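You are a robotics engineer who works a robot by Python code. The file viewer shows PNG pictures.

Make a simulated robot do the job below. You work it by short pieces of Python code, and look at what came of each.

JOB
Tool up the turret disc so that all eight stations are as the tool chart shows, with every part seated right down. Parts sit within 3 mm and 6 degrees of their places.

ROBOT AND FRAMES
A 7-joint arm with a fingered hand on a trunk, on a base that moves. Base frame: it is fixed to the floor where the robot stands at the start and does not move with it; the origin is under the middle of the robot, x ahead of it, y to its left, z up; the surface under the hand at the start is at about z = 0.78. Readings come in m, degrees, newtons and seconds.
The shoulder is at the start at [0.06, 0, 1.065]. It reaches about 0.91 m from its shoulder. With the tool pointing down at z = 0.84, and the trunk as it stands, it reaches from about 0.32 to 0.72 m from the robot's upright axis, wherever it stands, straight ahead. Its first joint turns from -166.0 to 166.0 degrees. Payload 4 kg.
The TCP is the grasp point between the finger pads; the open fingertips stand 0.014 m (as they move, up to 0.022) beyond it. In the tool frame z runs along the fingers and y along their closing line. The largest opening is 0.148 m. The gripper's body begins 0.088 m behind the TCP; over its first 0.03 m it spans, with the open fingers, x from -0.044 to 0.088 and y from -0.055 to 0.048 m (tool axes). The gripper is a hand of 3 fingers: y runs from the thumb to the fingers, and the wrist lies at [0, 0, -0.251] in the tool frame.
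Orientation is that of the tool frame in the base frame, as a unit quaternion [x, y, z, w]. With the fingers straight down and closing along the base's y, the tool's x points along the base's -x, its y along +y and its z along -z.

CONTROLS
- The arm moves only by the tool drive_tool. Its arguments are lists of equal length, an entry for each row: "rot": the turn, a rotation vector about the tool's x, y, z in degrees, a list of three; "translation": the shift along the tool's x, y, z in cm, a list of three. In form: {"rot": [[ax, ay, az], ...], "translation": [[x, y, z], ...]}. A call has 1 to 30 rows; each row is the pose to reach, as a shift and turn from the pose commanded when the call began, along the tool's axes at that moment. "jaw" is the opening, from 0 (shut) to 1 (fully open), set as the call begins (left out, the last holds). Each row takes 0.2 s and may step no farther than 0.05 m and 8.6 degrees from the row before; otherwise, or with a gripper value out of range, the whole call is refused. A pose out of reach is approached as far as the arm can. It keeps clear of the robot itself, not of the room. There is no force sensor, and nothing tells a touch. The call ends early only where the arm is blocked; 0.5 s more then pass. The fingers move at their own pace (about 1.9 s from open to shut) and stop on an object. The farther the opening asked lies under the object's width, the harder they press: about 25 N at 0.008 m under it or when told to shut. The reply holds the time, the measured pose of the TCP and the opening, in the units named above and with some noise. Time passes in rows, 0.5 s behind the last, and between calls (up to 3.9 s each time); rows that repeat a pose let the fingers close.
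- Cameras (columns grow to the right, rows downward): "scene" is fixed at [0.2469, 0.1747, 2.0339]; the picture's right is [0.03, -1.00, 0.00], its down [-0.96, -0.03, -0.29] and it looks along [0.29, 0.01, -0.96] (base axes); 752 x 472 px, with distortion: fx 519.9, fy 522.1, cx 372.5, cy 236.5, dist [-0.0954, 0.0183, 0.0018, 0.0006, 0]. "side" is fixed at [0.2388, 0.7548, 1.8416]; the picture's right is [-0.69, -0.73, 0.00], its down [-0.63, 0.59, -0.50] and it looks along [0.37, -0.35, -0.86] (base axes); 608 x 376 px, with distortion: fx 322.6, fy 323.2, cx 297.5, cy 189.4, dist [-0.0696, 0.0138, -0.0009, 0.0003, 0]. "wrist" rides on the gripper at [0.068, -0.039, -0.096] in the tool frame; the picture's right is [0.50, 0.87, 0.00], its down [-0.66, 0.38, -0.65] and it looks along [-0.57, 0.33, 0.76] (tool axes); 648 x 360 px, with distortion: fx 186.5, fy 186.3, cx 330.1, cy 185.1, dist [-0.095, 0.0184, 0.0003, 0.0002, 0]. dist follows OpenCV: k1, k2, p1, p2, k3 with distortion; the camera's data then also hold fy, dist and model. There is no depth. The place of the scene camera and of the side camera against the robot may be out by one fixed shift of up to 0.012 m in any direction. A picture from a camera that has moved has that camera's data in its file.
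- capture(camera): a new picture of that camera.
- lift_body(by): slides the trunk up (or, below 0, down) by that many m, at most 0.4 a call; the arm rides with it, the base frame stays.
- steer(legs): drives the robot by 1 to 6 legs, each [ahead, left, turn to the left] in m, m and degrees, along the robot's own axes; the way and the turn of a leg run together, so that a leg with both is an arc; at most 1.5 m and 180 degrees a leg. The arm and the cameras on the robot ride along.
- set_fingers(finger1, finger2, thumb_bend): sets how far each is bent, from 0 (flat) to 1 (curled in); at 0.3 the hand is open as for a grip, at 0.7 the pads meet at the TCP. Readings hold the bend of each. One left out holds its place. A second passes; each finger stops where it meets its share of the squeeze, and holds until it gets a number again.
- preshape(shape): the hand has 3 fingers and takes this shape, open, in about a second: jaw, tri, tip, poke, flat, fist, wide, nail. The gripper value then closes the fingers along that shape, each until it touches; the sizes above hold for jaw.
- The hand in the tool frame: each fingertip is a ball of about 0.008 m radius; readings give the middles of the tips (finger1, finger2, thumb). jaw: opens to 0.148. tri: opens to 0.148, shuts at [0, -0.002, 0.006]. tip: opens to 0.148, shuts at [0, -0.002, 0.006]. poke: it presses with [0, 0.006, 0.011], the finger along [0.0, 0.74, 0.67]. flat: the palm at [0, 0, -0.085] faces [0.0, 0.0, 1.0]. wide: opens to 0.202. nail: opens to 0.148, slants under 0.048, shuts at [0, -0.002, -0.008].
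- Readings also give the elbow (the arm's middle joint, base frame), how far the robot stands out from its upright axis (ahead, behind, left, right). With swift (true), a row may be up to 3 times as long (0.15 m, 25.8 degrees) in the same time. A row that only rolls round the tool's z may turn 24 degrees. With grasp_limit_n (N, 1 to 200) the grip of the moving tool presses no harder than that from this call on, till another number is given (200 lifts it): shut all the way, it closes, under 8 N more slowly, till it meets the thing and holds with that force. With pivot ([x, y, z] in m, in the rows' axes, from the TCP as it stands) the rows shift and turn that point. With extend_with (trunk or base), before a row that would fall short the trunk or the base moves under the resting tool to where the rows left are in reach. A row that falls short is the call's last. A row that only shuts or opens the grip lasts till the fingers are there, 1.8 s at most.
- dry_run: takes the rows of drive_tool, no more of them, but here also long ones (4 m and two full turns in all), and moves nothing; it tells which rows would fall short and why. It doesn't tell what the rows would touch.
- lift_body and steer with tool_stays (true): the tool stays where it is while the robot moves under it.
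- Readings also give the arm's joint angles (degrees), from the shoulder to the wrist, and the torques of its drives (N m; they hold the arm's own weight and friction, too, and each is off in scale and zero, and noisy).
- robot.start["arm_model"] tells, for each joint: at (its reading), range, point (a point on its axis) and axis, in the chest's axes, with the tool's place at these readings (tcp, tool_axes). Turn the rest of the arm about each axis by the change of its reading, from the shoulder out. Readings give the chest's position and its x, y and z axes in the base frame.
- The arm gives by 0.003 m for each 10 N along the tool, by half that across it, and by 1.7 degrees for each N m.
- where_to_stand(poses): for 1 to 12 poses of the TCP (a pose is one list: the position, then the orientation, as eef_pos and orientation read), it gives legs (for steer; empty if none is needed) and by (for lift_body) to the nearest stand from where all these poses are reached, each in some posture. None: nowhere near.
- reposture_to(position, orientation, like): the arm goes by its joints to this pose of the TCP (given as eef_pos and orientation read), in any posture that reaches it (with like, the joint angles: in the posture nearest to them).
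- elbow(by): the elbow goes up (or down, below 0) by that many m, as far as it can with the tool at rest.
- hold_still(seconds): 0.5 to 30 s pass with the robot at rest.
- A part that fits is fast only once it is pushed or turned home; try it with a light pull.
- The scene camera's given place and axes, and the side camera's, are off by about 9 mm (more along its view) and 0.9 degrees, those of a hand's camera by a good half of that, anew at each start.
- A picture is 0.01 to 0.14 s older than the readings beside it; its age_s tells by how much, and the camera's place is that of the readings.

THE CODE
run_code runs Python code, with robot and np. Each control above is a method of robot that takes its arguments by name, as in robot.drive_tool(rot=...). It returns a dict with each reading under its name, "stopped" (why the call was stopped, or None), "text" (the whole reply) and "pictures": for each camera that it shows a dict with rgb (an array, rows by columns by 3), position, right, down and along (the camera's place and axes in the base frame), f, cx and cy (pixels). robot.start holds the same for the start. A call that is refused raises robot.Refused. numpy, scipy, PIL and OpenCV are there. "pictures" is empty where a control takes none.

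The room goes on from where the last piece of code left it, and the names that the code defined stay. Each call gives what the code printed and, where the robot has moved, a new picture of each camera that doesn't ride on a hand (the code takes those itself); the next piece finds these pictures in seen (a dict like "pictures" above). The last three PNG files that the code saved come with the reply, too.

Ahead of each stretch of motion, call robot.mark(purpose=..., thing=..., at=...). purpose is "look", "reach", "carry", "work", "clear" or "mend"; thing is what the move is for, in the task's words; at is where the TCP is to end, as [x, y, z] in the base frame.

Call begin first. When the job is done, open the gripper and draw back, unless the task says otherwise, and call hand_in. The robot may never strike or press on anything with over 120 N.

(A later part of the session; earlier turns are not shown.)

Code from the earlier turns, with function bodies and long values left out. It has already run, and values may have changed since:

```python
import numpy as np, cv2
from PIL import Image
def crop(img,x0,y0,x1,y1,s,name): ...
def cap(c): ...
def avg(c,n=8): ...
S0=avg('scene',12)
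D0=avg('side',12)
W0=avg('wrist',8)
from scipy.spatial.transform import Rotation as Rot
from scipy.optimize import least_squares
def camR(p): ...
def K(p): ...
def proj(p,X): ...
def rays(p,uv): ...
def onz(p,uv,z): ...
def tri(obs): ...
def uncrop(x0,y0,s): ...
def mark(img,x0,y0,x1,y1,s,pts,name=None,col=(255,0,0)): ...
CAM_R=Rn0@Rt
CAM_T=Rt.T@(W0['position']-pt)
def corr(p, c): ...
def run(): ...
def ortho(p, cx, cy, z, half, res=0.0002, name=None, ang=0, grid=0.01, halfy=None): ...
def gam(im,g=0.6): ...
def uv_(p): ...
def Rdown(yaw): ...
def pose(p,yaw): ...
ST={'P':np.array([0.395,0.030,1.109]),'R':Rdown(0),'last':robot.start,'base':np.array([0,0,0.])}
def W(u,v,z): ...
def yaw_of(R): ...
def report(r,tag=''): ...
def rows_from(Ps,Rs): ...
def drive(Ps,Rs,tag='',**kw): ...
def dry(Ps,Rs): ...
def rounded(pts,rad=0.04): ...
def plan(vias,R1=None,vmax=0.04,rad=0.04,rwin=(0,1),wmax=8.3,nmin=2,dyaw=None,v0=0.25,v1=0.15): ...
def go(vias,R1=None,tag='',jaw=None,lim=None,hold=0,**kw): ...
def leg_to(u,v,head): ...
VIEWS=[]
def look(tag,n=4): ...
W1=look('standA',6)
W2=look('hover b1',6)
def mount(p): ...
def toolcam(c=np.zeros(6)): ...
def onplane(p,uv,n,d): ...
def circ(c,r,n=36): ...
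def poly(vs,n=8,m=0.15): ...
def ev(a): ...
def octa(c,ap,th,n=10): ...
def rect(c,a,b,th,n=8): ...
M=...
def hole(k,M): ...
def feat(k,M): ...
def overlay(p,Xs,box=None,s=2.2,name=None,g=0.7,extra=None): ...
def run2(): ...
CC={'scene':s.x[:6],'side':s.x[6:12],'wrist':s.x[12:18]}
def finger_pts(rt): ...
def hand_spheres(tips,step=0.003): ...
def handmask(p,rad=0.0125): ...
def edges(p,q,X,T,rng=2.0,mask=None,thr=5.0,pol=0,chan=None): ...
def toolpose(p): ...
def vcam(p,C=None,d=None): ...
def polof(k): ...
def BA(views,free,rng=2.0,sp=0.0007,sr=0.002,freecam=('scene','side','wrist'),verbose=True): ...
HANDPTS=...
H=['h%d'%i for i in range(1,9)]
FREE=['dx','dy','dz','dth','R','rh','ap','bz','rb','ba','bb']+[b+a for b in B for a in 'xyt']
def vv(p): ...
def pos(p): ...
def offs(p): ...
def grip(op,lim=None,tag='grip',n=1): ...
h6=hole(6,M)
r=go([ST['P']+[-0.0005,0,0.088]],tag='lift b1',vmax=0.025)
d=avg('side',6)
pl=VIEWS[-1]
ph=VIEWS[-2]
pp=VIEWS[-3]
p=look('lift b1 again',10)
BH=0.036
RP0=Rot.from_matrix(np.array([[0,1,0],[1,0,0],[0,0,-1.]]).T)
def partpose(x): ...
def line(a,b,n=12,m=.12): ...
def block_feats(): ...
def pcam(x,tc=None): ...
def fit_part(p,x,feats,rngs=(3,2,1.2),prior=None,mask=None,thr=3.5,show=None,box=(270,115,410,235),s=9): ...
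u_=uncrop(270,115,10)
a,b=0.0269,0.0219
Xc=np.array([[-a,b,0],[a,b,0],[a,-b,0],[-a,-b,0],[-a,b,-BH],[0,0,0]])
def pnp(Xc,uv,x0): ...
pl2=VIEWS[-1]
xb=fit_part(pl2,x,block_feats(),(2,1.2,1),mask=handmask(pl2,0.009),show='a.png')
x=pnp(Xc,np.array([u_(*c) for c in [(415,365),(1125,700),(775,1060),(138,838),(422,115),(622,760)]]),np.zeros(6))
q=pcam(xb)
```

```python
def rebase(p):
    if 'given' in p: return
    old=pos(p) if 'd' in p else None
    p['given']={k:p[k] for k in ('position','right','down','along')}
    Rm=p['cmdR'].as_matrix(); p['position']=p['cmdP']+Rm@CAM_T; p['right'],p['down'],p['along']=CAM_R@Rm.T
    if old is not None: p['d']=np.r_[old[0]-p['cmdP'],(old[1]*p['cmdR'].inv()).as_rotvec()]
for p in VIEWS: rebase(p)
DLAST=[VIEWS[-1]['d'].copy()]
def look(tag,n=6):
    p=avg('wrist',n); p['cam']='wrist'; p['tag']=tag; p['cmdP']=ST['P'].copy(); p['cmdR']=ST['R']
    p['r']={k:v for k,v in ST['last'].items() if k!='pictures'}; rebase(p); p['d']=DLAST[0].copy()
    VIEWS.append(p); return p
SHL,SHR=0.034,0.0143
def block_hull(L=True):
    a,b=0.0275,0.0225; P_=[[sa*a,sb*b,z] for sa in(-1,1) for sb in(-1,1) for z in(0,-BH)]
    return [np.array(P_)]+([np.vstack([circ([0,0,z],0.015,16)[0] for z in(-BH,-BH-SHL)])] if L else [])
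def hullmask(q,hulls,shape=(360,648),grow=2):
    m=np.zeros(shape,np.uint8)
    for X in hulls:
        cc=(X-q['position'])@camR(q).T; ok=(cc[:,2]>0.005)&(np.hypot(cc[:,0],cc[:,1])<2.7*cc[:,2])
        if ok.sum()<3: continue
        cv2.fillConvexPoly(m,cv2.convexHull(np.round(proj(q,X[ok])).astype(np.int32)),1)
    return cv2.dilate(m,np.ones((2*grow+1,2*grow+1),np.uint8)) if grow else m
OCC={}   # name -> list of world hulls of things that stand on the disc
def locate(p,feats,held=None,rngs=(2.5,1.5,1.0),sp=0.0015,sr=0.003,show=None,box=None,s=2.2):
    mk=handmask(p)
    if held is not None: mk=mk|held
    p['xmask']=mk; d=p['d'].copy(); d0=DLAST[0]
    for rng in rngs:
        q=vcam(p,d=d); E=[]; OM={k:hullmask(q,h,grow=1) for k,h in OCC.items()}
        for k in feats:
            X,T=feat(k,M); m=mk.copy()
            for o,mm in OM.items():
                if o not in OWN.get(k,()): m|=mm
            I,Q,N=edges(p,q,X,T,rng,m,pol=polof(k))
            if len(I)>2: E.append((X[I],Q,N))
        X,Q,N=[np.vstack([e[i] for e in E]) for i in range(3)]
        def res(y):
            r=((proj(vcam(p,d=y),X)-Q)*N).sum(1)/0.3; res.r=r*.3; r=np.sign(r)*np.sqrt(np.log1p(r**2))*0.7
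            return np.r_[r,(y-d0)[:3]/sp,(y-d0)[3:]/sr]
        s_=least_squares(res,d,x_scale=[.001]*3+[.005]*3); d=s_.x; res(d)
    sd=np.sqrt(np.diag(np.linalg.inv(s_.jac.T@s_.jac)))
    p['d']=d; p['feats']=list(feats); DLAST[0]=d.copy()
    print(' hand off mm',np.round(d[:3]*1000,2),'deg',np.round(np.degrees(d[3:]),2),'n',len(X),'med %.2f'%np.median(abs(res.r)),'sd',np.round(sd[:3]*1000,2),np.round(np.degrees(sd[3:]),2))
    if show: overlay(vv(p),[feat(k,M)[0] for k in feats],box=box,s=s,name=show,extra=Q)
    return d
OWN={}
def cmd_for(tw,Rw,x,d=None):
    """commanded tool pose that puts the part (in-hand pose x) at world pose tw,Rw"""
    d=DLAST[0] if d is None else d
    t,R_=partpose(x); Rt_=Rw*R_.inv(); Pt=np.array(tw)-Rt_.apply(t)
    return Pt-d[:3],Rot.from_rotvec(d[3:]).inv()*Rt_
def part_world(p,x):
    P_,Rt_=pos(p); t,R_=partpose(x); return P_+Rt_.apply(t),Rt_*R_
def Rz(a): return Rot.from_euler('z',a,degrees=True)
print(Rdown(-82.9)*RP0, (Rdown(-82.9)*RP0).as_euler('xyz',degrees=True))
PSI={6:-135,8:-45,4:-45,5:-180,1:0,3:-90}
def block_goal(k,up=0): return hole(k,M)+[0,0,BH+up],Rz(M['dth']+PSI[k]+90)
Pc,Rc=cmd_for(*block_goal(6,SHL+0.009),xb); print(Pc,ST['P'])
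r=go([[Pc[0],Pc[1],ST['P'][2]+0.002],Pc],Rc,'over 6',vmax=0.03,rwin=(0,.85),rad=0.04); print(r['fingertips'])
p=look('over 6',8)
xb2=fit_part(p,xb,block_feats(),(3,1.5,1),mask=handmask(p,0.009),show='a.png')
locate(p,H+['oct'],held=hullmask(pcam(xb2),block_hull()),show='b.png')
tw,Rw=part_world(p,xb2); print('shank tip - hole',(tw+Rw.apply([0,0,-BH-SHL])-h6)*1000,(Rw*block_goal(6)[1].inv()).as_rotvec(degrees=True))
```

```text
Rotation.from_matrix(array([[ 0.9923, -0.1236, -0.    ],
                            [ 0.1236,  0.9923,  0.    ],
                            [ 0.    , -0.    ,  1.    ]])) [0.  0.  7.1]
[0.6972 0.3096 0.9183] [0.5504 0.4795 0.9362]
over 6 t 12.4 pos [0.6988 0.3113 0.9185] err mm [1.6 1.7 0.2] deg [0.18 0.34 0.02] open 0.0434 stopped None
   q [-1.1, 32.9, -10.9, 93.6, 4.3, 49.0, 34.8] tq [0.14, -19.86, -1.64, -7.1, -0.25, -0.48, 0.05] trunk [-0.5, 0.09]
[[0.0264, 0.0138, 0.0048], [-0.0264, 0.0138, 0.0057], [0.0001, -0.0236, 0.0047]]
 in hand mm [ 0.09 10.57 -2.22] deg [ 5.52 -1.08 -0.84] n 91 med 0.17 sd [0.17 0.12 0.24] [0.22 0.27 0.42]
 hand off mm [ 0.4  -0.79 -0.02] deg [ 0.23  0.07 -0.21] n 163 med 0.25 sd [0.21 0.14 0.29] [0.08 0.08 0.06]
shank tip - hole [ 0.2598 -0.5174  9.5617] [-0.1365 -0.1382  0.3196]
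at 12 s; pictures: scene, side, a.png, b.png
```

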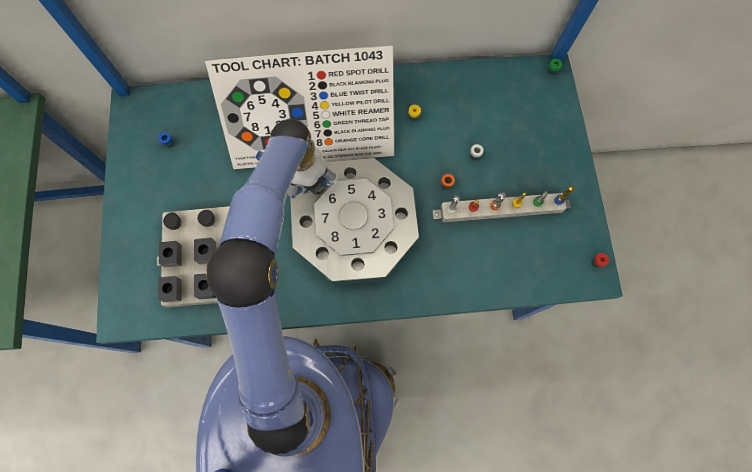

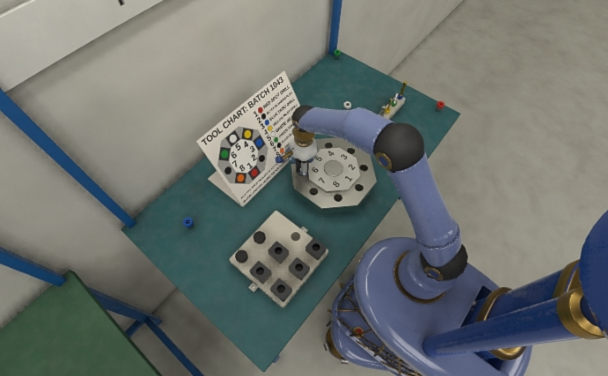

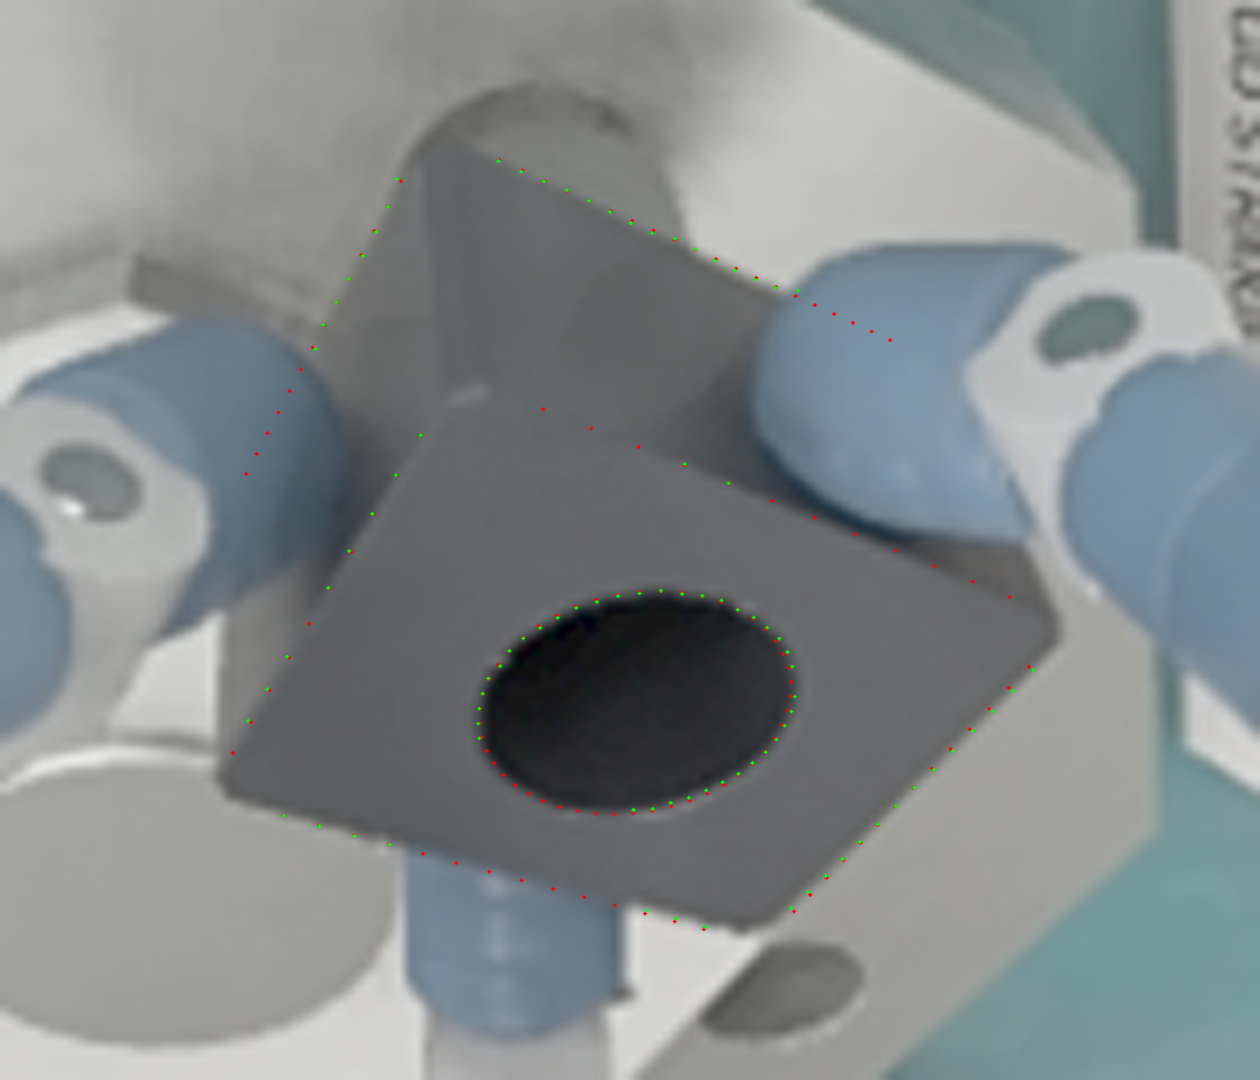

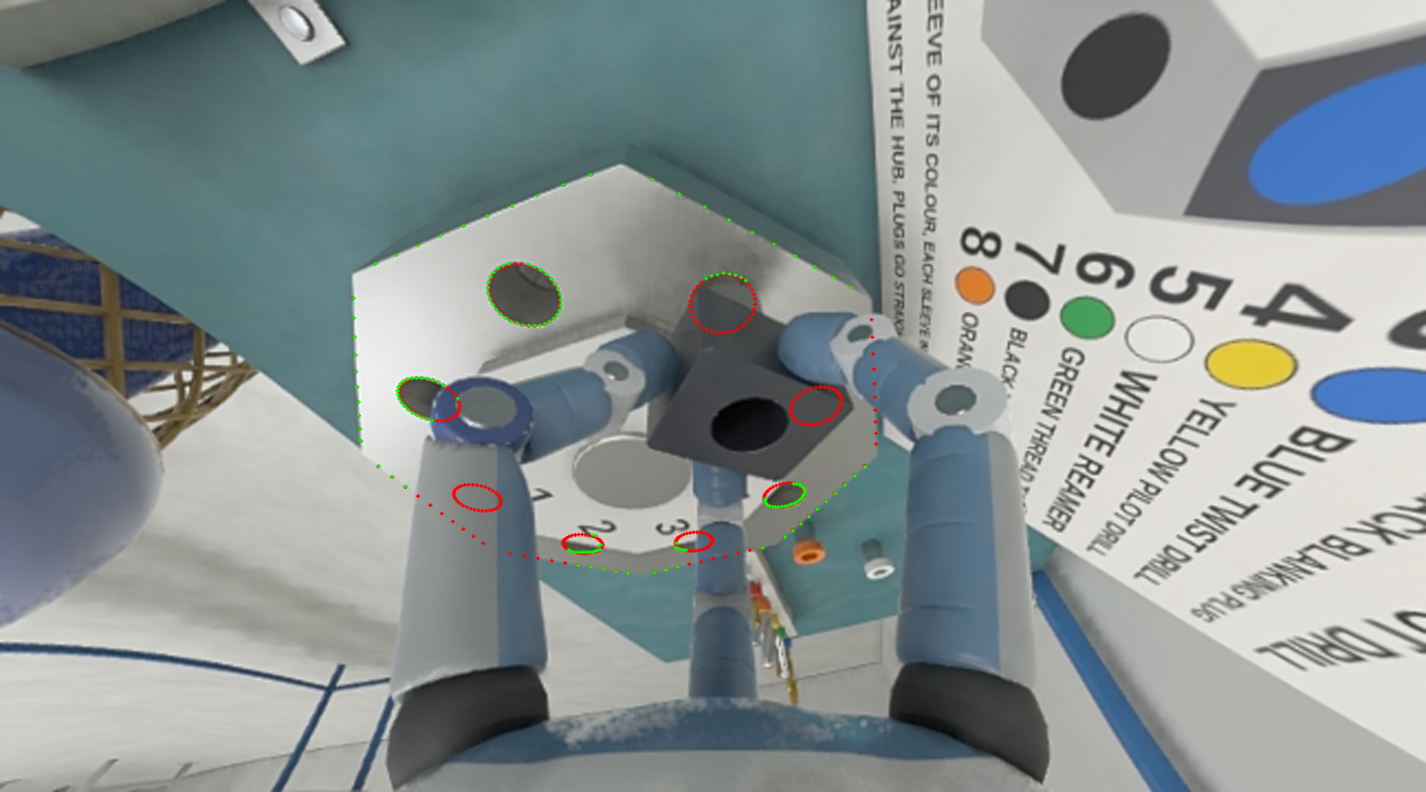

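```python
p6=VIEWS[-1]
def sil(q,r,z0,z1,n=8):
    c=q['position']; D=np.hypot(c[0],c[1]); a0=np.arctan2(c[1],c[0]); da=np.arccos(r/D); out=[]
    for sg in(1,-1):
        e=np.array([np.cos(a0+sg*da),np.sin(a0+sg*da),0])*r
        out.append(line(e+[0,0,z0],e+[0,0,z1],n,.08))
    return out
def arc(q,r,z,near=True,n=20,frac=.9):
    c=q['position']; D=np.hypot(c[0],c[1]); a0=np.arctan2(c[1],c[0]); da=np.arccos(min(r/D,1))
    a=a0+np.linspace(-da,da,n)*frac if near else a0+np.pi+np.linspace(-1,1,n)*(np.pi-da)*frac
    e=np.c_[np.cos(a),np.sin(a),0*a]; return e*r+[0,0,z],np.c_[-e[:,1],e[:,0],0*a]
q=pcam(xb); q['rgb']=pl2['rgb']
ims=[]
for r_,L in ((0.0145,0.034),(0.014,0.036),(0.0145,0.037),(0.015,0.034)):
    ims.append(overlay(q,[arc(q,r_,-BH-L)[0]]+[s_[0] for s_ in sil(q,r_,-BH,-BH-L,20)],box=(310,118,356,152),s=15,g=1))
Image.fromarray(np.vstack([np.hstack(ims[:2]),np.hstack(ims[2:])])).save('a.png')
def hub_hull(): 
    c=np.array([M['dx'],M['dy'],0]); return [np.array([c+M['hap']/np.cos(np.pi/8)*ev(M['dth']+22.5+45*i)+[0,0,z] for i in range(8) for z in (M['dz'],M['hz'])])]
OCC['hub']=hub_hull(); OWN['hub']=('hub',)
OWN['oct']=()
q=vv(p6)
overlay(q,[circ(hole(7,M)-[0,0,L],M['rh'],60)[0] for L in (0,0.03,0.035,0.04)],box=(212,108,268,158),s=18,name='b.png',g=0.8)
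overlay(q,[feat('hub',M)[0],octa(np.array([M['dx'],M['dy'],M['dz']]),M['hap'],M['dth'])[0]]+[feat(k,M)[0] for k in H],box=(180,110,420,270),s=6,name='c.png',g=0.9);
```

```text
at 12 s; pictures: a.png, b.png, c.png
```

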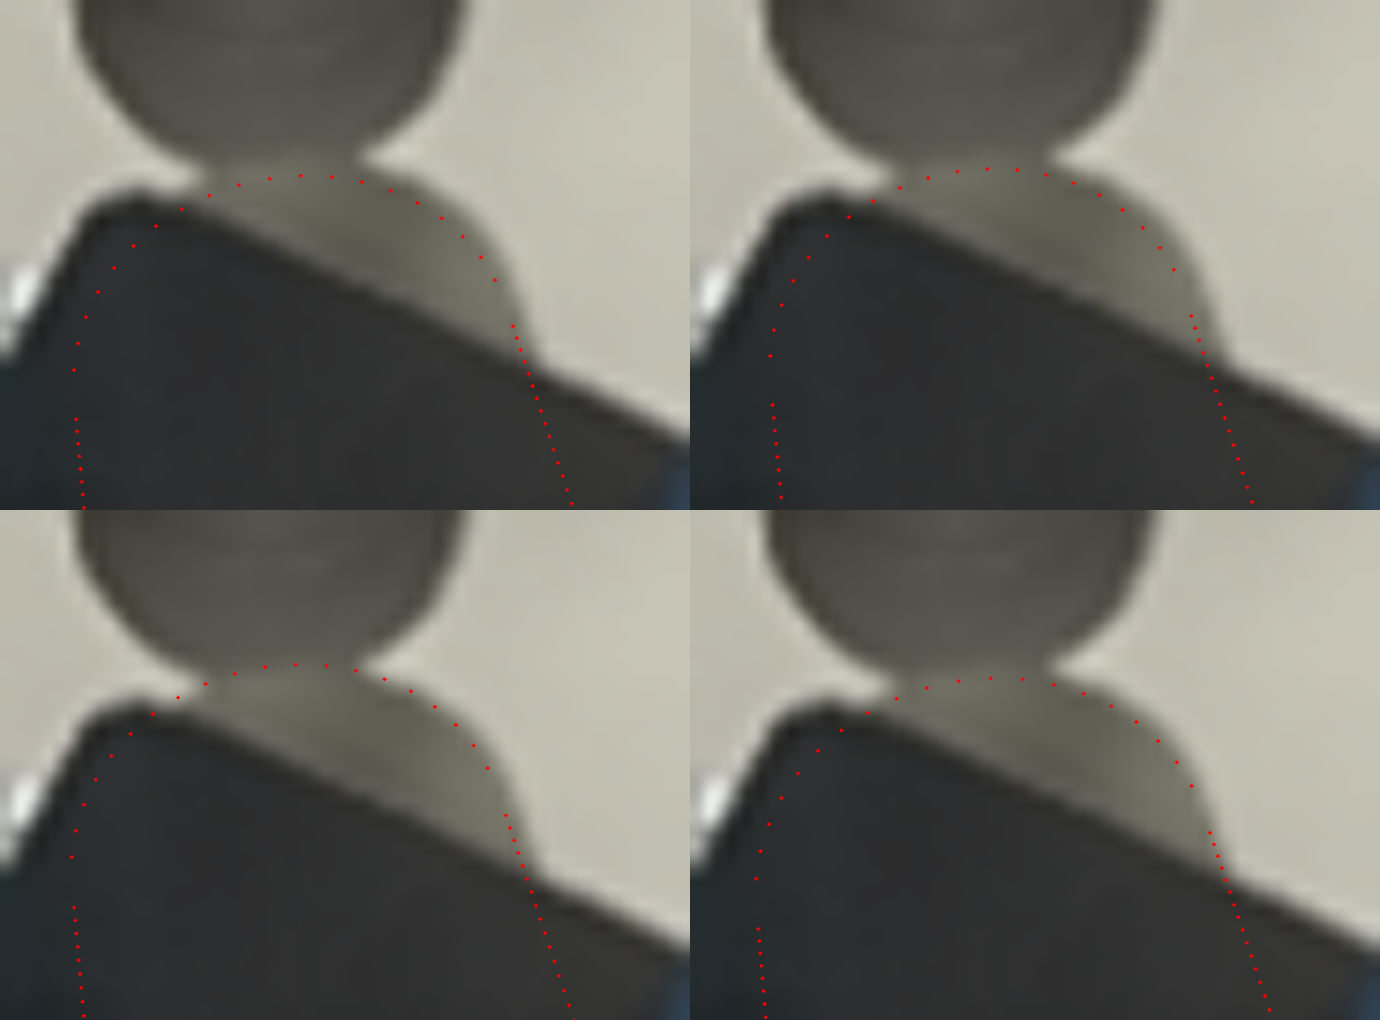

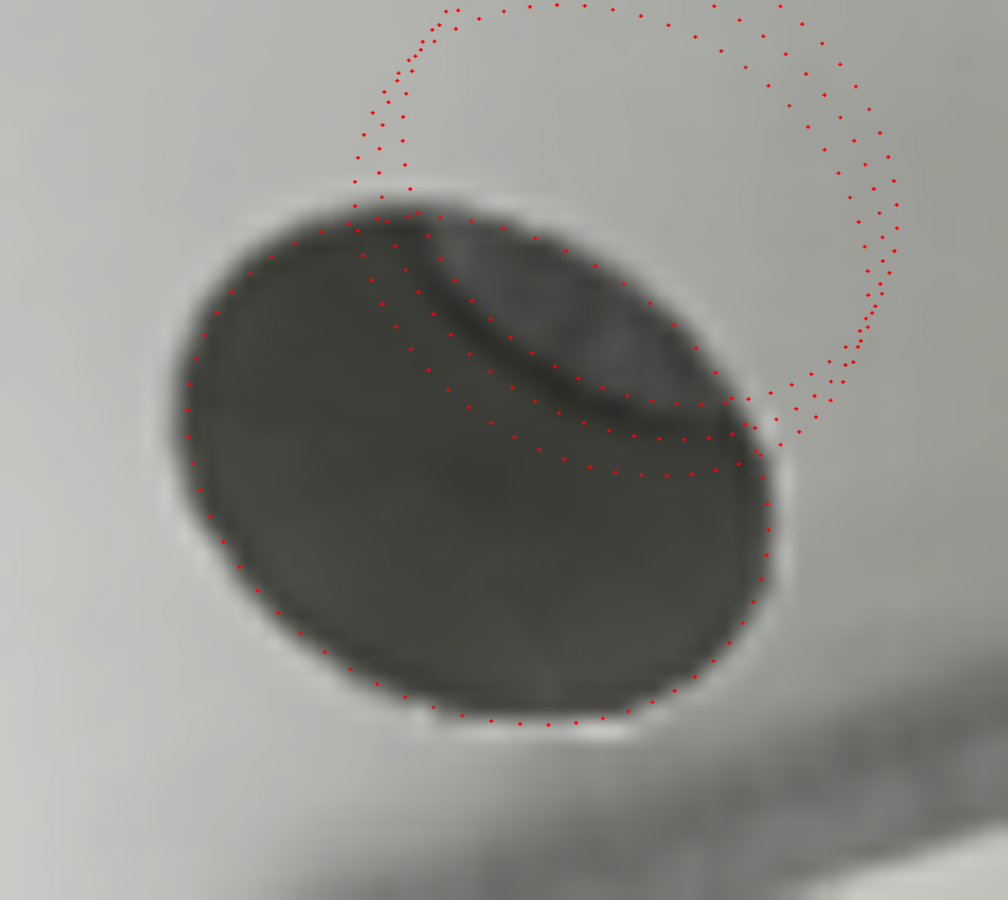

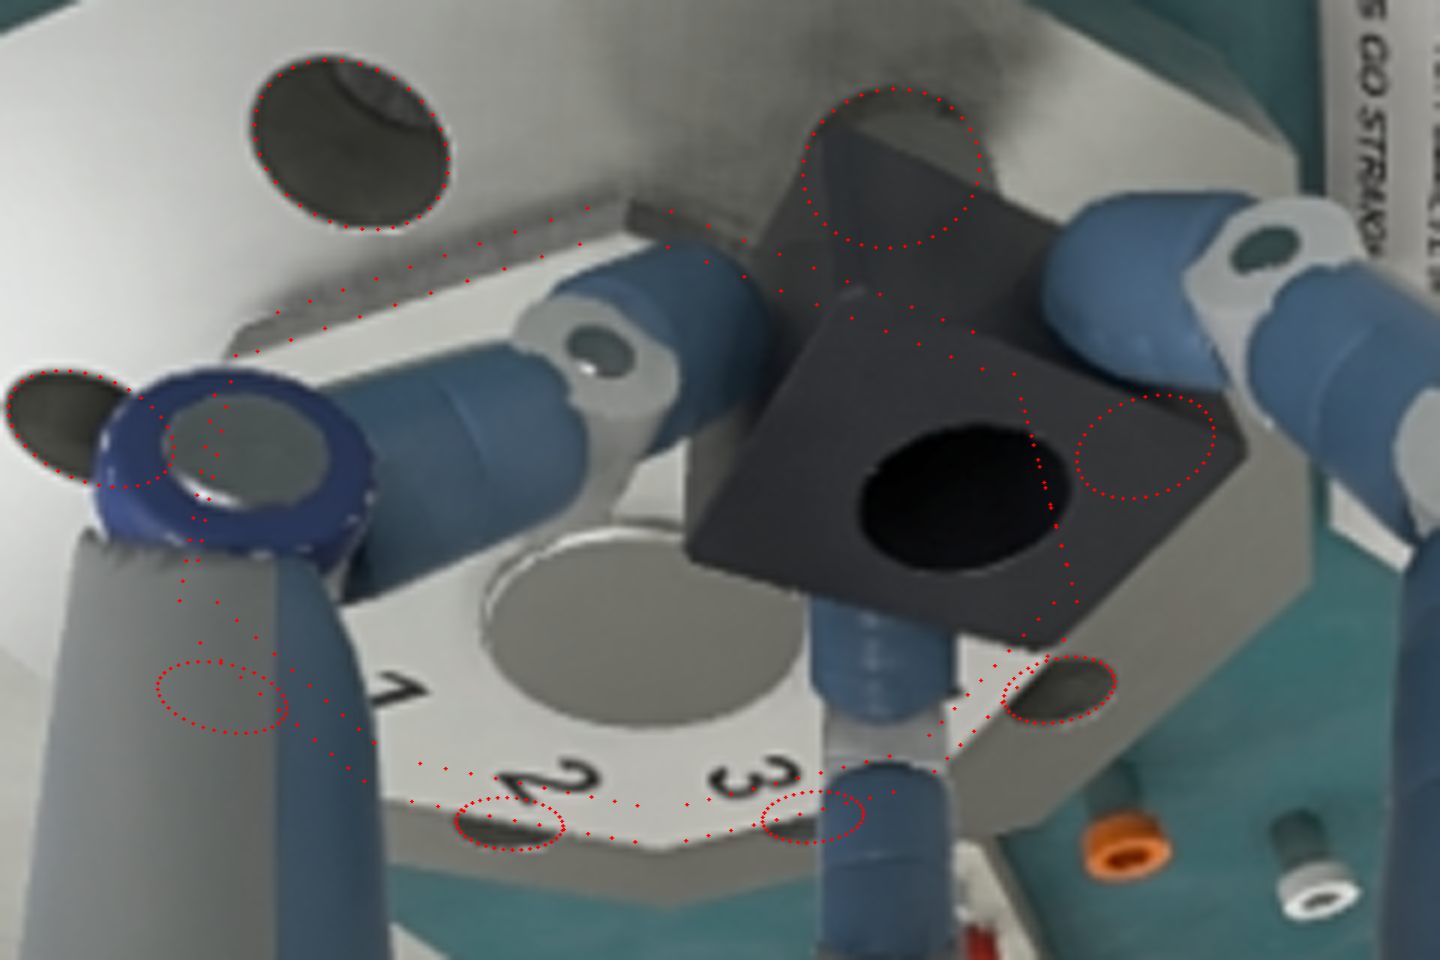

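```python
def BA(views,free,rng=2.0,sp=0.0006,sr=0.002,freecam=('scene','side','wrist'),verbose=True):
    E=[]
    for p in views:
        q=vcam(p); h,w=p['rgb'].shape[:2]; mk=handmask(p) if p['cam']=='wrist' else np.zeros((h,w),np.uint8)
        if 'xmask' in p: mk=mk|p['xmask']
        OM={k:hullmask(q,hh,(h,w),grow=1) for k,hh in p.get('occ',{'hub':OCC['hub']}).items()}
        e=[]
        for k in p['feats']:
            m=mk.copy()
            for o,mm in OM.items():
                if o not in OWN.get(k,()): m|=mm
            X,T=feat(k,M); I,Q,N=edges(p,q,X,T,rng,m,pol=polof(k))
            if len(I)>3: e.append((k,I,Q,N))
        E.append(e); p['E']=e
    wv=[p for p in views if p['cam']=='wrist']; nf=len(free); nc=len(freecam)
    stands=sorted({p.get('stand',0) for p in wv}); si=np.array([stands.index(p.get('stand',0)) for p in wv])
    x0=np.r_[[M[k] for k in free],np.concatenate([CC[c] for c in freecam]+[p.get('d',np.zeros(6)) for p in wv])]
    def unpack(x):
        m=dict(M); m.update(zip(free,x[:nf])); C=dict(CC)
        for i,c in enumerate(freecam): C[c]=x[nf+6*i:nf+6*i+6]
        return m,C,x[nf+6*nc:].reshape(-1,6)
    def res(x):
        m,C,D=unpack(x); r=[]; F={}; j=0
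        for p,e in zip(views,E):
            d=None
            if p['cam']=='wrist': d=D[j]; j+=1
            if not e: continue
            q=vcam(p,C,d)
            for k,*_ in e:
                if k not in F: F[k]=feat(k,m)[0]
            X=np.vstack([F[k][I] for k,I,_,_ in e]); Q=np.vstack([a[2] for a in e]); N=np.vstack([a[3] for a in e])
            r.append(((proj(q,X)-Q)*N).sum(1)/0.3)
        r0=np.concatenate(r); r0=np.sign(r0)*np.sqrt(np.log1p(r0**2))*0.6
        Dm=np.array([D[si==i].mean(0) for i in range(len(stands))]); Dm[:,3:5]=0; Dr=D-Dm[si]
        pr=[(Dr[:,:3]/sp).ravel(),(Dr[:,3:]/sr).ravel(),(Dm[:,:3]/.001).ravel(),Dm[:,5]/.003,C['wrist'][:3]/.004,C['wrist'][3:]/.008,C['scene']/.012,C['side']/.012]
        tc=toolcam(C['wrist'])
        for Xk,uv,sg in HANDPTS: pr.append((proj(tc,Xk)[0]-uv)/sg)
        pr.append(np.array([(m[k]-M[k])/(0.01 if not k.endswith(('t','th')) else 3) for k in free]))
        res.r=r
        return np.concatenate([r0]+pr)
    s=least_squares(res,x0,x_scale='jac',max_nfev=12)
    m,C,D=unpack(s.x); M.update(m); CC.update(C); res(s.x); OCC['hub']=hub_hull()
    for p,d in zip(wv,D): p['d']=d
    if verbose:
        for p,r in zip([p for p,e in zip(views,E) if e],res.r): print(p.get('tag',p['cam']),len(r),'med px %.2f'%(np.median(np.abs(r))*.3),'d',np.round(p['d'][:3]*1000,2) if 'd' in p else '',np.round(np.degrees(p['d'][3:]),2) if 'd' in p else '')
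        print('mount',toolcam(CC['wrist'])['position'],np.degrees(CC['wrist'][3:]))
    return s
W0['stand']=-1
for p in (W0,W1,W2,pp,p6): p['feats']=list(dict.fromkeys(p['feats']+['hub']))
FREE+=['hap','hz']
M['hap']=0.0925
for i,rng in enumerate((1.5,1.0)): s=BA([S0,D0,W0,W1,W2,pp,pl,p6],FREE,rng,verbose=i)
print({k:round(float(M[k]),4) for k in FREE})
DLAST[0]=p6['d'].copy(); h6=hole(6,M)
xb2=fit_part(p6,xb2,block_feats(),(1.5,1),mask=handmask(p6,0.009))
xb=fit_part(pl2,xb,block_feats(),(1.5,1),mask=handmask(p6,0.009))
tw,Rw=part_world(p6,xb2); print('shank tip - hole',(tw+Rw.apply([0,0,-BH-SHL])-h6)*1000,(Rw*block_goal(6)[1].inv()).as_rotvec(degrees=True))
# radius and length of the shank from its outline
q=pcam(xb)
def shank(r_,L):
    a=arc(q,r_,-BH-L,n=40,frac=1.); s_=sil(q,r_,-BH,-BH-L,40); return np.vstack([a[0],s_[0][0],s_[1][0]]),np.vstack([a[1],s_[0][1],s_[1][1]])
X,T=shank(0.015,0.034); I,Q,N=edges(pl2,q,X,T,1.2,hullmask(q,block_hull(False),grow=1),thr=15)
s_=least_squares(lambda y:((proj(q,shank(*y)[0][I])-Q)*N).sum(1),[.015,.034],loss='soft_l1',f_scale=.2); print(s_.x,np.round(s_.fun,2),I)
```

```text
scene 734 med px 0.10 d  
side 539 med px 0.15 d  
start 291 med px 0.14 d [ 0.12  0.46 -0.01] [ 0.07  0.01 -0.02]
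standA 641 med px 0.12 d [-0.36 -0.38  0.54] [ 0.13  0.04 -0.07]
hover b1 324 med px 0.15 d [-0.71 -0.24 -0.68] [0.01 0.1  0.03]
pre b1 229 med px 0.13 d [ 0.3  -0.74 -0.02] [-0.03 -0.03 -0.07]
lift b1 140 med px 0.12 d [-0.23 -0.27  0.46] [ 0.    0.02 -0.03]
over 6 174 med px 0.21 d [ 0.01 -0.2   0.4 ] [ 0.04  0.08 -0.08]
mount [ 0.0736 -0.0405 -0.0972] [-0.041  -0.0864 -0.7497]
{'dx': 0.6339, 'dy': 0.2124, 'dz': 0.8431, 'dth': 7.0285, 'R': 0.1148, 'rh': 0.0151, 'ap': 0.1496, 'bz': 0.8525, 'rb': 0.0123, 'ba': 0.0269, 'bb': 0.0219, 'b1x': 0.5507, 'b1y': 0.4788, 'b1t': 6.9329, 'b2x': 0.4667, 'b2y': 0.4684, 'b2t': 7.0927, 'b3x': 0.5403, 'b3y': 0.563, 'b3t': 7.1688, 'b4x': 0.4563, 'b4y': 0.5526, 'b4t': 7.2851, 'b5x': 0.5301, 'b5y': 0.6472, 'b5t': 7.171, 'b6x': 0.4459, 'b6y': 0.6369, 'b6t': 7.5724, 'hap': 0.0917, 'hz': 0.8553}
 in hand mm [-0.93 11.07 -1.57] deg [ 5.6  -0.94 -0.77] n 93 med 0.17 sd [0.16 0.12 0.23] [0.22 0.25 0.4 ]
 in hand mm [-1.01 10.63 -1.87] deg [ 6.02 -0.94 -0.34] n 96 med 0.14 sd [0.16 0.1  0.22] [0.2  0.27 0.38]
shank tip - hole [ 0.7347 -1.1296  8.268 ] [-0.1696 -0.1474  0.3849]
[0.0155 0.0345] [ 0.02  0.12  0.02 -0.01 -0.04 -0.06 -0.09 -0.05 -0.01 -0.01 -0.05  0.04  0.03  0.11] [ 0  1  2  3  4  5  6  7  8  9 10 11 12 13]
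at 12 s; pictures: none, as the robot has not moved
```

```python
def x_from_world(p,tw,Rw):
    P_,Rt_=pos(p); return np.r_[Rt_.inv().apply(tw-P_),(Rt_.inv()*Rw*RP0.inv()).as_rotvec()]
x_true=x_from_world(pp,np.array([M['b1x'],M['b1y'],M['bz']]),Rz(M['b1t'])); print(x_true[:3]*1000,np.degrees(x_true[3:]))
xe=fit_part(pp,x_true,block_feats(),(1.5,1),mask=handmask(pp,0.009))
def resid(p,x,F,rng=1.5):
    q=pcam(x)
    for k,(X,T,pol) in F.items():
        I,Q,N=edges(p,q,X,T,rng,handmask(p,.009),thr=3.5,pol=pol)
        if len(I): e=((Q-proj(q,X[I]))*N).sum(1); print(k,len(I),np.round(e.mean(),2),np.round(e,1))
resid(pp,x_true,block_feats())
q=pcam(x_true); q['rgb']=pp['rgb']; overlay(q,[f[0] for f in block_feats().values()],box=(270,115,390,225),s=11,name='a.png',g=0.5)
q=vv(p6)
for k,I,Q,N in p6['E']: print(k,np.round(((Q-proj(q,feat(k,M)[0][I]))*N).sum(1),1))
```

```text
[ 0.1442 -0.428  -4.3591] [0.2015 0.1093 0.1865]
 in hand mm [-0.64 -0.05 -3.37] deg [-0.02 -1.13  0.19] n 117 med 0.17 sd [0.14 0.1  0.2 ] [0.22 0.18 0.26]
bore 48 -0.03 [ 0.3  0.3  0.3  0.3  0.5  0.5  0.2 -0.  -0.   0.3  0.2 -0.   0.  -0.1 -0.3 -0.   0.  -0.3 -0.3 -0.3 -0.  -0.2 -0.2 -0.1  0.1 -0.   0.  -0.1 -0.1  0.1  0.1
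  0.1  0.1 -0.  -0.  -0.2 -0.2 -0.5 -0.2 -0.3 -0.4 -0.3 -0.1 -0.3 -0.2 -0.1 -0.   0.1]
far_long 9 -0.08 [-0.1  0.1 -0.2 -0.3 -0.1 -0.  -0.1 -0.2  0.3]
far_short 14 -0.14 [-0.1 -0.2 -0.  -0.  -0.2 -0.  -0.1 -0.5 -0.2 -0.2 -0.1 -0.2 -0.1 -0.1]
near_short 10 0.28 [-0.2 -0.1 -0.1  0.1  0.4  0.3  0.2  0.7  1.1  0.5]
near_long 10 0.06 [ 0.  -0.1  0.2  0.2  0.1 -0.   0.  -0.1  0.2  0.1]
bot_long 14 -1.15 [-1.1 -1.1 -1.1 -1.1 -1.2 -1.2 -1.2 -1.2 -1.1 -1.2 -1.2 -1.2 -1.1 -1.2]
bot_short 7 -0.5 [-1.  -0.3 -0.3 -0.5 -0.4 -0.5 -0.5]
h2 [-0.1 -0.  -0.1 -0.4 -0.6 -0.7 -0.7 -0.6 -0.4 -0.5 -0.3]
h3 [ 0.4  0.2  0.  -0.2]
h4 [ 0.   0.1  0.  -0.   0.1 -0.  -0.3  0.3  0.2  0.  -0.1 -0.1 -0.4 -0.4 -0.4 -0.4 -0.3 -0.3 -0.3 -0.3 -0.3 -0.1]
h6 [0.4 0.4 0.2 0.3 0.6 0.1 0.3 0.3]
h7 [ 0.1  0.1  0.2  0.1  0.2  0.3  0.3  0.4  0.5  0.3  0.4  0.4  0.4  0.4  0.5  0.4  0.5  0.5  0.3  0.4  0.4  0.2  0.3  0.1  0.2 -0.2 -0.2  0.  -0.   0.   0.1
  0.2  0.3  0.3  0.2  0.3]
h8 [ 0.   0.   0.   0.1 -0.1 -0.1  0.1  0.2  0.3  0.3  0.4  0.3  0.2  0.3  0.3  0.3  0.2  0.2  0.2  0.2  0.1  0.1]
oct [-0.  -0.1 -0.2 -0.2 -0.1 -0.2 -0.2 -0.2 -0.2 -0.3 -0.   0.1 -0.1 -0.1 -0.1 -0.3 -0.2 -0.3 -0.3 -0.3 -0.6 -0.4 -0.2 -0.3 -0.2 -0.  -0.4 -0.1 -0.4 -0.2 -0.3
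 -0.3 -0.3  0.1 -0.   0.   0.1  0.1  0.1  0.1  0.1  0.2  0.2  0.3  0.3  0.3  0.2  0.3  0.3  0.4  0.3  0.3]
hub [ 0.   0.1  0.1  0.1 -0.1 -0.   0.  -0.  -0.  -0.1 -0.   0.1  0.1  0.1  0.  -0.1  0.1  0.1  0.2]
at 12 s; pictures: a.png
```

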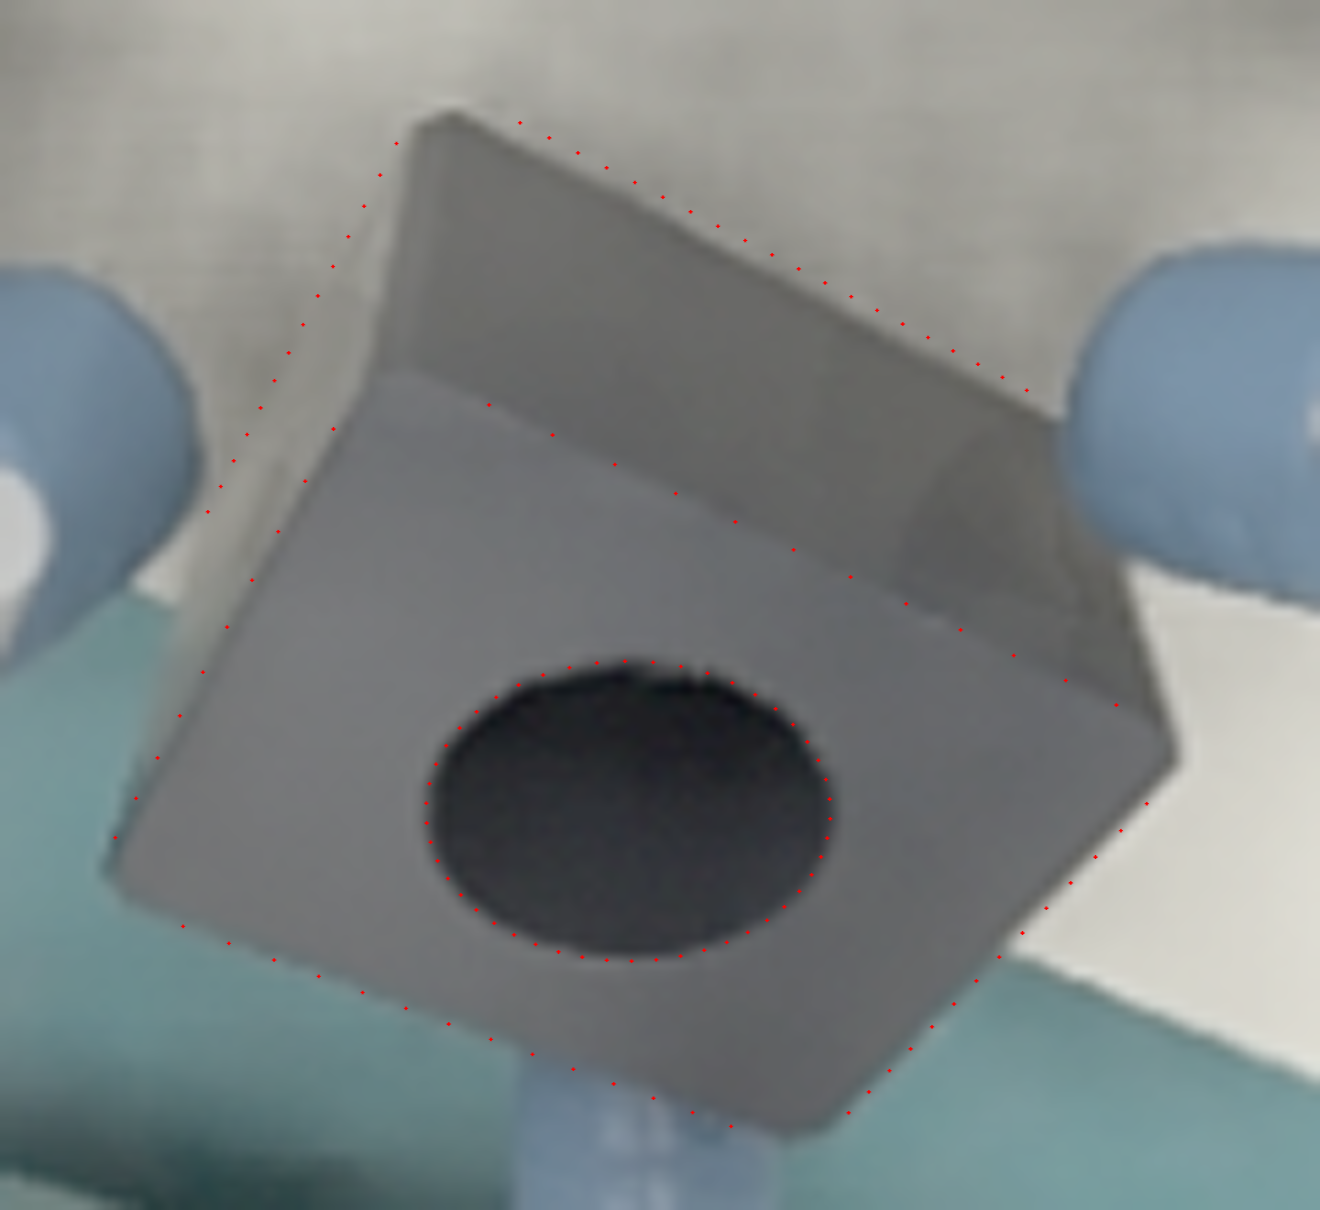

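```python
M['BH']=0.034
_feat0=feat
def feat(k,M):
    if k[0]=='b' and k[1].isdigit() and len(k)==4:   # lower edges: b1q0..3
        c=np.array([M[k[:2]+'x'],M[k[:2]+'y'],M['bz']-M['BH']]); X,T=rect(c,M['ba'],M['bb'],M[k[:2]+'t']); j=int(k[3]); return X[8*j:8*j+8],T[8*j:8*j+8]
    return _feat0(k,M)
def cls(k):
    if k[0]=='h' and k[1].isdigit(): return 0
    if k[0]=='b' and k[1].isdigit(): return 1 if len(k)==2 else 2
    return 3 if k=='oct' else 4
INTR=np.zeros(5); EB={'scene':np.zeros(5),'side':np.zeros(5)}
def withintr(q,y):
    q=dict(q); q['f']=186.5*(1+y[0]); q['fy']=186.3*(1+y[0]); q['cx']=330.1+y[1]; q['cy']=185.1+y[2]; q['dist']=np.array([-0.095+y[3],0.0184+y[4],0.0003,0.0002,0]); return q
def BA(views,free,rng=2.0,sp=0.0006,sr=0.002,verbose=True,intr=False):
    E=[]; freecam=('scene','side','wrist')
    for p in views:
        q=vcam(p); h,w=p['rgb'].shape[:2]; mk=handmask(p) if p['cam']=='wrist' else np.zeros((h,w),np.uint8)
        if 'xmask' in p: mk=mk|p['xmask']
        OM={k:hullmask(q,hh,(h,w),grow=1) for k,hh in p.get('occ',{'hub':OCC['hub']}).items()}
        e=[]
        for k in p['feats']:
            m=mk.copy()
            for o,mm in OM.items():
                if o not in OWN.get(k,()): m|=mm
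            X,T=feat(k,M); I,Q,N=edges(p,q,X,T,rng,m,pol=polof(k))
            if len(I)>3: e.append((k,I,Q,N))
        E.append(e); p['E']=e
    wv=[p for p in views if p['cam']=='wrist']; nf=len(free); nc=3
    stands=sorted({p.get('stand',0) for p in wv}); si=np.array([stands.index(p.get('stand',0)) for p in wv])
    x0=np.r_[[M[k] for k in free],np.concatenate([CC[c] for c in freecam]+[p.get('d',np.zeros(6)) for p in wv]),EB['scene'],EB['side'],INTR]
    def unpack(x):
        m=dict(M); m.update(zip(free,x[:nf])); C=dict(CC)
        for i,c in enumerate(freecam): C[c]=x[nf+6*i:nf+6*i+6]
        return m,C,x[nf+6*nc:-15].reshape(-1,6),{'scene':x[-15:-10],'side':x[-10:-5],'wrist':np.zeros(5)},x[-5:]
    CL=[np.concatenate([[cls(a[0])]*len(a[1]) for a in e]).astype(int) if e else None for e in E]
    def res(x):
        m,C,D,eb,y=unpack(x); r=[]; F={}; j=0
        for p,e,cl in zip(views,E,CL):
            d=None
            if p['cam']=='wrist': d=D[j]; j+=1
            if not e: continue
            q=vcam(p,C,d)
            if intr and d is not None: q=withintr(q,y)
            for k,*_ in e:
                if k not in F: F[k]=feat(k,m)[0]
            X=np.vstack([F[k][I] for k,I,_,_ in e]); Q=np.vstack([a[2] for a in e]); N=np.vstack([a[3] for a in e])
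            r.append((((proj(q,X)-Q)*N).sum(1)+eb[p['cam']][cl])/0.3)
        r0=np.concatenate(r); r0=np.sign(r0)*np.sqrt(np.log1p(r0**2))*0.6
        Dm=np.array([D[si==i].mean(0) for i in range(len(stands))]); Dm[:,3:5]=0; Dr=D-Dm[si]
        pr=[(Dr[:,:3]/sp).ravel(),(Dr[:,3:]/sr).ravel(),(Dm[:,:3]/.001).ravel(),Dm[:,5]/.003,C['wrist'][:3]/.004,C['wrist'][3:]/.008,C['scene']/.012,C['side']/.012,eb['scene']/.3,eb['side']/.3,y/[.01,2,2,.01,.005]]
        tc=toolcam(C['wrist'])
        for Xk,uv,sg in HANDPTS: pr.append((proj(tc,Xk)[0]-uv)/sg)
        pr.append(np.array([(m[k]-M[k])/(0.01 if not k.endswith(('t','th')) else 3) for k in free]))
        res.r=r
        return np.concatenate([r0]+pr)
    s=least_squares(res,x0,x_scale='jac',max_nfev=12)
    m,C,D,eb,y=unpack(s.x); res(s.x)
    if verbose:
        for p,r,d in zip([p for p,e in zip(views,E) if e],res.r,[None]*(len(views)-len(wv))+list(D)): print(p.get('tag',p['cam']),len(r),'med px %.2f'%(np.median(np.abs(r))*.3),'' if d is None else (np.round(d[:3]*1000,2),np.round(np.degrees(d[3:]),2)))
        print('cost',s.cost,'mount',toolcam(C['wrist'])['position'],np.degrees(C['wrist'][3:]),eb,y); print({k:round(float(m[k]),4) for k in free})
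    if not intr:
        M.update(m); CC.update(C); OCC['hub']=hub_hull(); EB.update(scene=eb['scene'],side=eb['side'])
        for p,d in zip(wv,D): p['d']=d
    return s
W2['feats']+=['b1q0','b2q0','b2q3']; pp['feats']+=['b1q0','b2q0']; pl['feats']+=['b2q0']; W1['feats']+=['b1q2','b2q2','b3q2','b4q2']
FREE+=['BH']
vs=[S0,D0,W0,W1,W2,pp,pl,p6]
for i,rng in enumerate((1.5,1.0)): s=BA(vs,FREE,rng,verbose=i)
s=BA(vs,FREE,1.0,intr=True)
```

```text
scene 733 med px 0.08 
side 537 med px 0.05 
start 291 med px 0.14 (array([ 0.22,  0.48, -0.05]), array([ 0.07,  0.01, -0.02]))
standA 674 med px 0.13 (array([-0.45, -0.46,  0.54]), array([ 0.14,  0.04, -0.06]))
hover b1 340 med px 0.15 (array([-0.82, -0.24, -0.59]), array([0.02, 0.1 , 0.02]))
pre b1 249 med px 0.14 (array([ 0.19, -0.76, -0.03]), array([-0.04, -0.04, -0.07]))
lift b1 148 med px 0.11 (array([-0.33, -0.29,  0.61]), array([ 0.02,  0.03, -0.03]))
over 6 174 med px 0.19 (array([-0.09, -0.32,  0.38]), array([ 0.04,  0.08, -0.08]))
cost 150.0712004728202 mount [ 0.0737 -0.0405 -0.0973] [-0.0417 -0.0991 -0.7422] {'scene': array([ 0.0665, -0.1251, -0.0736,  0.0614,  0.    ]), 'side': array([-0.2242, -0.1473,  0.    ,  0.0987,  0.    ]), 'wrist': array([0., 0., 0., 0., 0.])} [0. 0. 0. 0. 0.]
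{'dx': 0.6338, 'dy': 0.2124, 'dz': 0.8432, 'dth': 7.0474, 'R': 0.1148, 'rh': 0.0151, 'ap': 0.1496, 'bz': 0.8524, 'rb': 0.0124, 'ba': 0.0269, 'bb': 0.0219, 'b1x': 0.5506, 'b1y': 0.4788, 'b1t': 7.0073, 'b2x': 0.4665, 'b2y': 0.4683, 'b2t': 7.1792, 'b3x': 0.5402, 'b3y': 0.5631, 'b3t': 7.1449, 'b4x': 0.4561, 'b4y': 0.5526, 'b4t': 7.0237, 'b5x': 0.5298, 'b5y': 0.6472, 'b5t': 7.1475, 'b6x': 0.4457, 'b6y': 0.6369, 'b6t': 7.6143, 'hap': 0.0917, 'hz': 0.8554, 'BH': 0.0332}
scene 733 med px 0.08 
side 538 med px 0.06 
start 291 med px 0.14 (array([0.08, 0.07, 0.15]), array([ 0.04,  0.01, -0.05]))
standA 673 med px 0.11 (array([-0.11, -0.08, -0.04]), array([ 0.15,  0.01, -0.02]))
hover b1 340 med px 0.15 (array([-0.74,  0.05, -0.82]), array([ 0.03,  0.11, -0.01]))
pre b1 249 med px 0.14 (array([ 0.36, -0.44, -0.12]), array([-0.01, -0.06, -0.09]))
lift b1 148 med px 0.10 (array([-0.3 ,  0.02,  0.36]), array([ 0.01,  0.03, -0.06]))
over 6 174 med px 0.18 (array([0.05, 0.06, 0.21]), array([ 0.05,  0.1 , -0.08]))
cost 144.37170278398528 mount [ 0.0742 -0.0409 -0.0983] [-0.1991  0.0101 -0.7212] {'scene': array([ 0.0627, -0.127 , -0.0726,  0.0367, -0.    ]), 'side': array([-0.2311, -0.1485,  0.    ,  0.0742, -0.    ]), 'wrist': array([0., 0., 0., 0., 0.])} [ 0.0007 -0.6757 -0.9372 -0.0013  0.0007]
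{'dx': 0.6341, 'dy': 0.2129, 'dz': 0.8443, 'dth': 7.0731, 'R': 0.115, 'rh': 0.0152, 'ap': 0.1498, 'bz': 0.8535, 'rb': 0.0124, 'ba': 0.027, 'bb': 0.0219, 'b1x': 0.5506, 'b1y': 0.4796, 'b1t': 6.9986, 'b2x': 0.4664, 'b2y': 0.4691, 'b2t': 7.1554, 'b3x': 0.5401, 'b3y': 0.5639, 'b3t': 7.1002, 'b4x': 0.456, 'b4y': 0.5534, 'b4t': 6.991, 'b5x': 0.5298, 'b5y': 0.6481, 'b5t': 7.1923, 'b6x': 0.4455, 'b6y': 0.6377, 'b6t': 7.6429, 'hap': 0.092, 'hz': 0.8565, 'BH': 0.0332}
at 12 s; pictures: none, as the robot has not moved
```

```python
def fixpp(p):
    if not p.get('pp'): p['cx']-=0.5; p['cy']-=0.5; p['pp']=True
    return p
for p in VIEWS+[S0,D0]: fixpp(p)
_avg=avg
def avg(c,n=8): return fixpp(_avg(c,n))
for i,rng in enumerate((1.5,1.0)): s=BA(vs,FREE,rng,verbose=i)
def tipsil(tc,c,rad,dirv,n=15,span=60):
    d=c-tc['position']; D=np.linalg.norm(d); d=d/D; e1=dirv-d*(dirv@d); e1/=np.linalg.norm(e1); e2=np.cross(d,e1)
    a=np.radians(np.linspace(-span,span,n)); E=np.cos(a)[:,None]*e1+np.sin(a)[:,None]*e2
    return c-d*rad**2/D+E*rad*np.sqrt(1-rad**2/D**2), -np.sin(a)[:,None]*e1+np.cos(a)[:,None]*e2
tc=toolcam(CC['wrist']); ims=[]
for p,op in ((W0,0.148),(W2,0.068)):
    rt=op/2+0.008; ch=finger_pts(rt); Xs=[]
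    for a in (30,150,270):
        c=rt*ev(a)+[0,0,0.006]; dv=(ch[3]-ch[2]); dv=dv[0]*ev(a)+[0,0,dv[1]]
        Xs.append(tipsil(tc,c,0.008,dv,36,175)[0])
    q=dict(tc); q['rgb']=p['rgb']; cs=[proj(tc,X).mean(0) for X in Xs]
    ims.append(np.hstack([overlay(q,Xs,box=(int(c[0])-24,int(c[1])-24,int(c[0])+24,int(c[1])+24),s=10,g=.8) for c in cs]))
Image.fromarray(np.vstack(ims)).save('a.png')
```

```text
scene 733 med px 0.08 
side 537 med px 0.06 
start 291 med px 0.14 (array([0.16, 0.27, 0.05]), array([ 0.05,  0.01, -0.03]))
standA 673 med px 0.12 (array([-0.37, -0.24,  0.2 ]), array([ 0.16,  0.01, -0.02]))
hover b1 338 med px 0.14 (array([-0.77, -0.06, -0.67]), array([0.03, 0.11, 0.01]))
pre b1 250 med px 0.13 (array([ 0.29, -0.55, -0.04]), array([-0.02, -0.04, -0.07]))
lift b1 148 med px 0.11 (array([-0.32, -0.1 ,  0.53]), array([ 0.01,  0.03, -0.03]))
over 6 175 med px 0.18 (array([-0.02, -0.18,  0.33]), array([ 0.05,  0.09, -0.07]))
cost 145.2907023947681 mount [ 0.074  -0.041  -0.0973] [-0.1244 -0.0226 -0.734 ] {'scene': array([ 0.0627, -0.1259, -0.0711,  0.0439,  0.    ]), 'side': array([-0.23  , -0.1482,  0.    ,  0.0832,  0.    ]), 'wrist': array([0., 0., 0., 0., 0.])} [0. 0. 0. 0. 0.]
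{'dx': 0.6339, 'dy': 0.2127, 'dz': 0.8433, 'dth': 7.067, 'R': 0.1149, 'rh': 0.0152, 'ap': 0.1498, 'bz': 0.8526, 'rb': 0.0124, 'ba': 0.0269, 'bb': 0.0219, 'b1x': 0.5505, 'b1y': 0.4792, 'b1t': 7.0238, 'b2x': 0.4663, 'b2y': 0.4687, 'b2t': 7.1794, 'b3x': 0.54, 'b3y': 0.5635, 'b3t': 7.1322, 'b4x': 0.4559, 'b4y': 0.553, 'b4t': 7.0142, 'b5x': 0.5296, 'b5y': 0.6478, 'b5t': 7.1876, 'b6x': 0.4454, 'b6y': 0.6373, 'b6t': 7.6684, 'hap': 0.0919, 'hz': 0.8555, 'BH': 0.0332}
at 12 s; pictures: a.png
```

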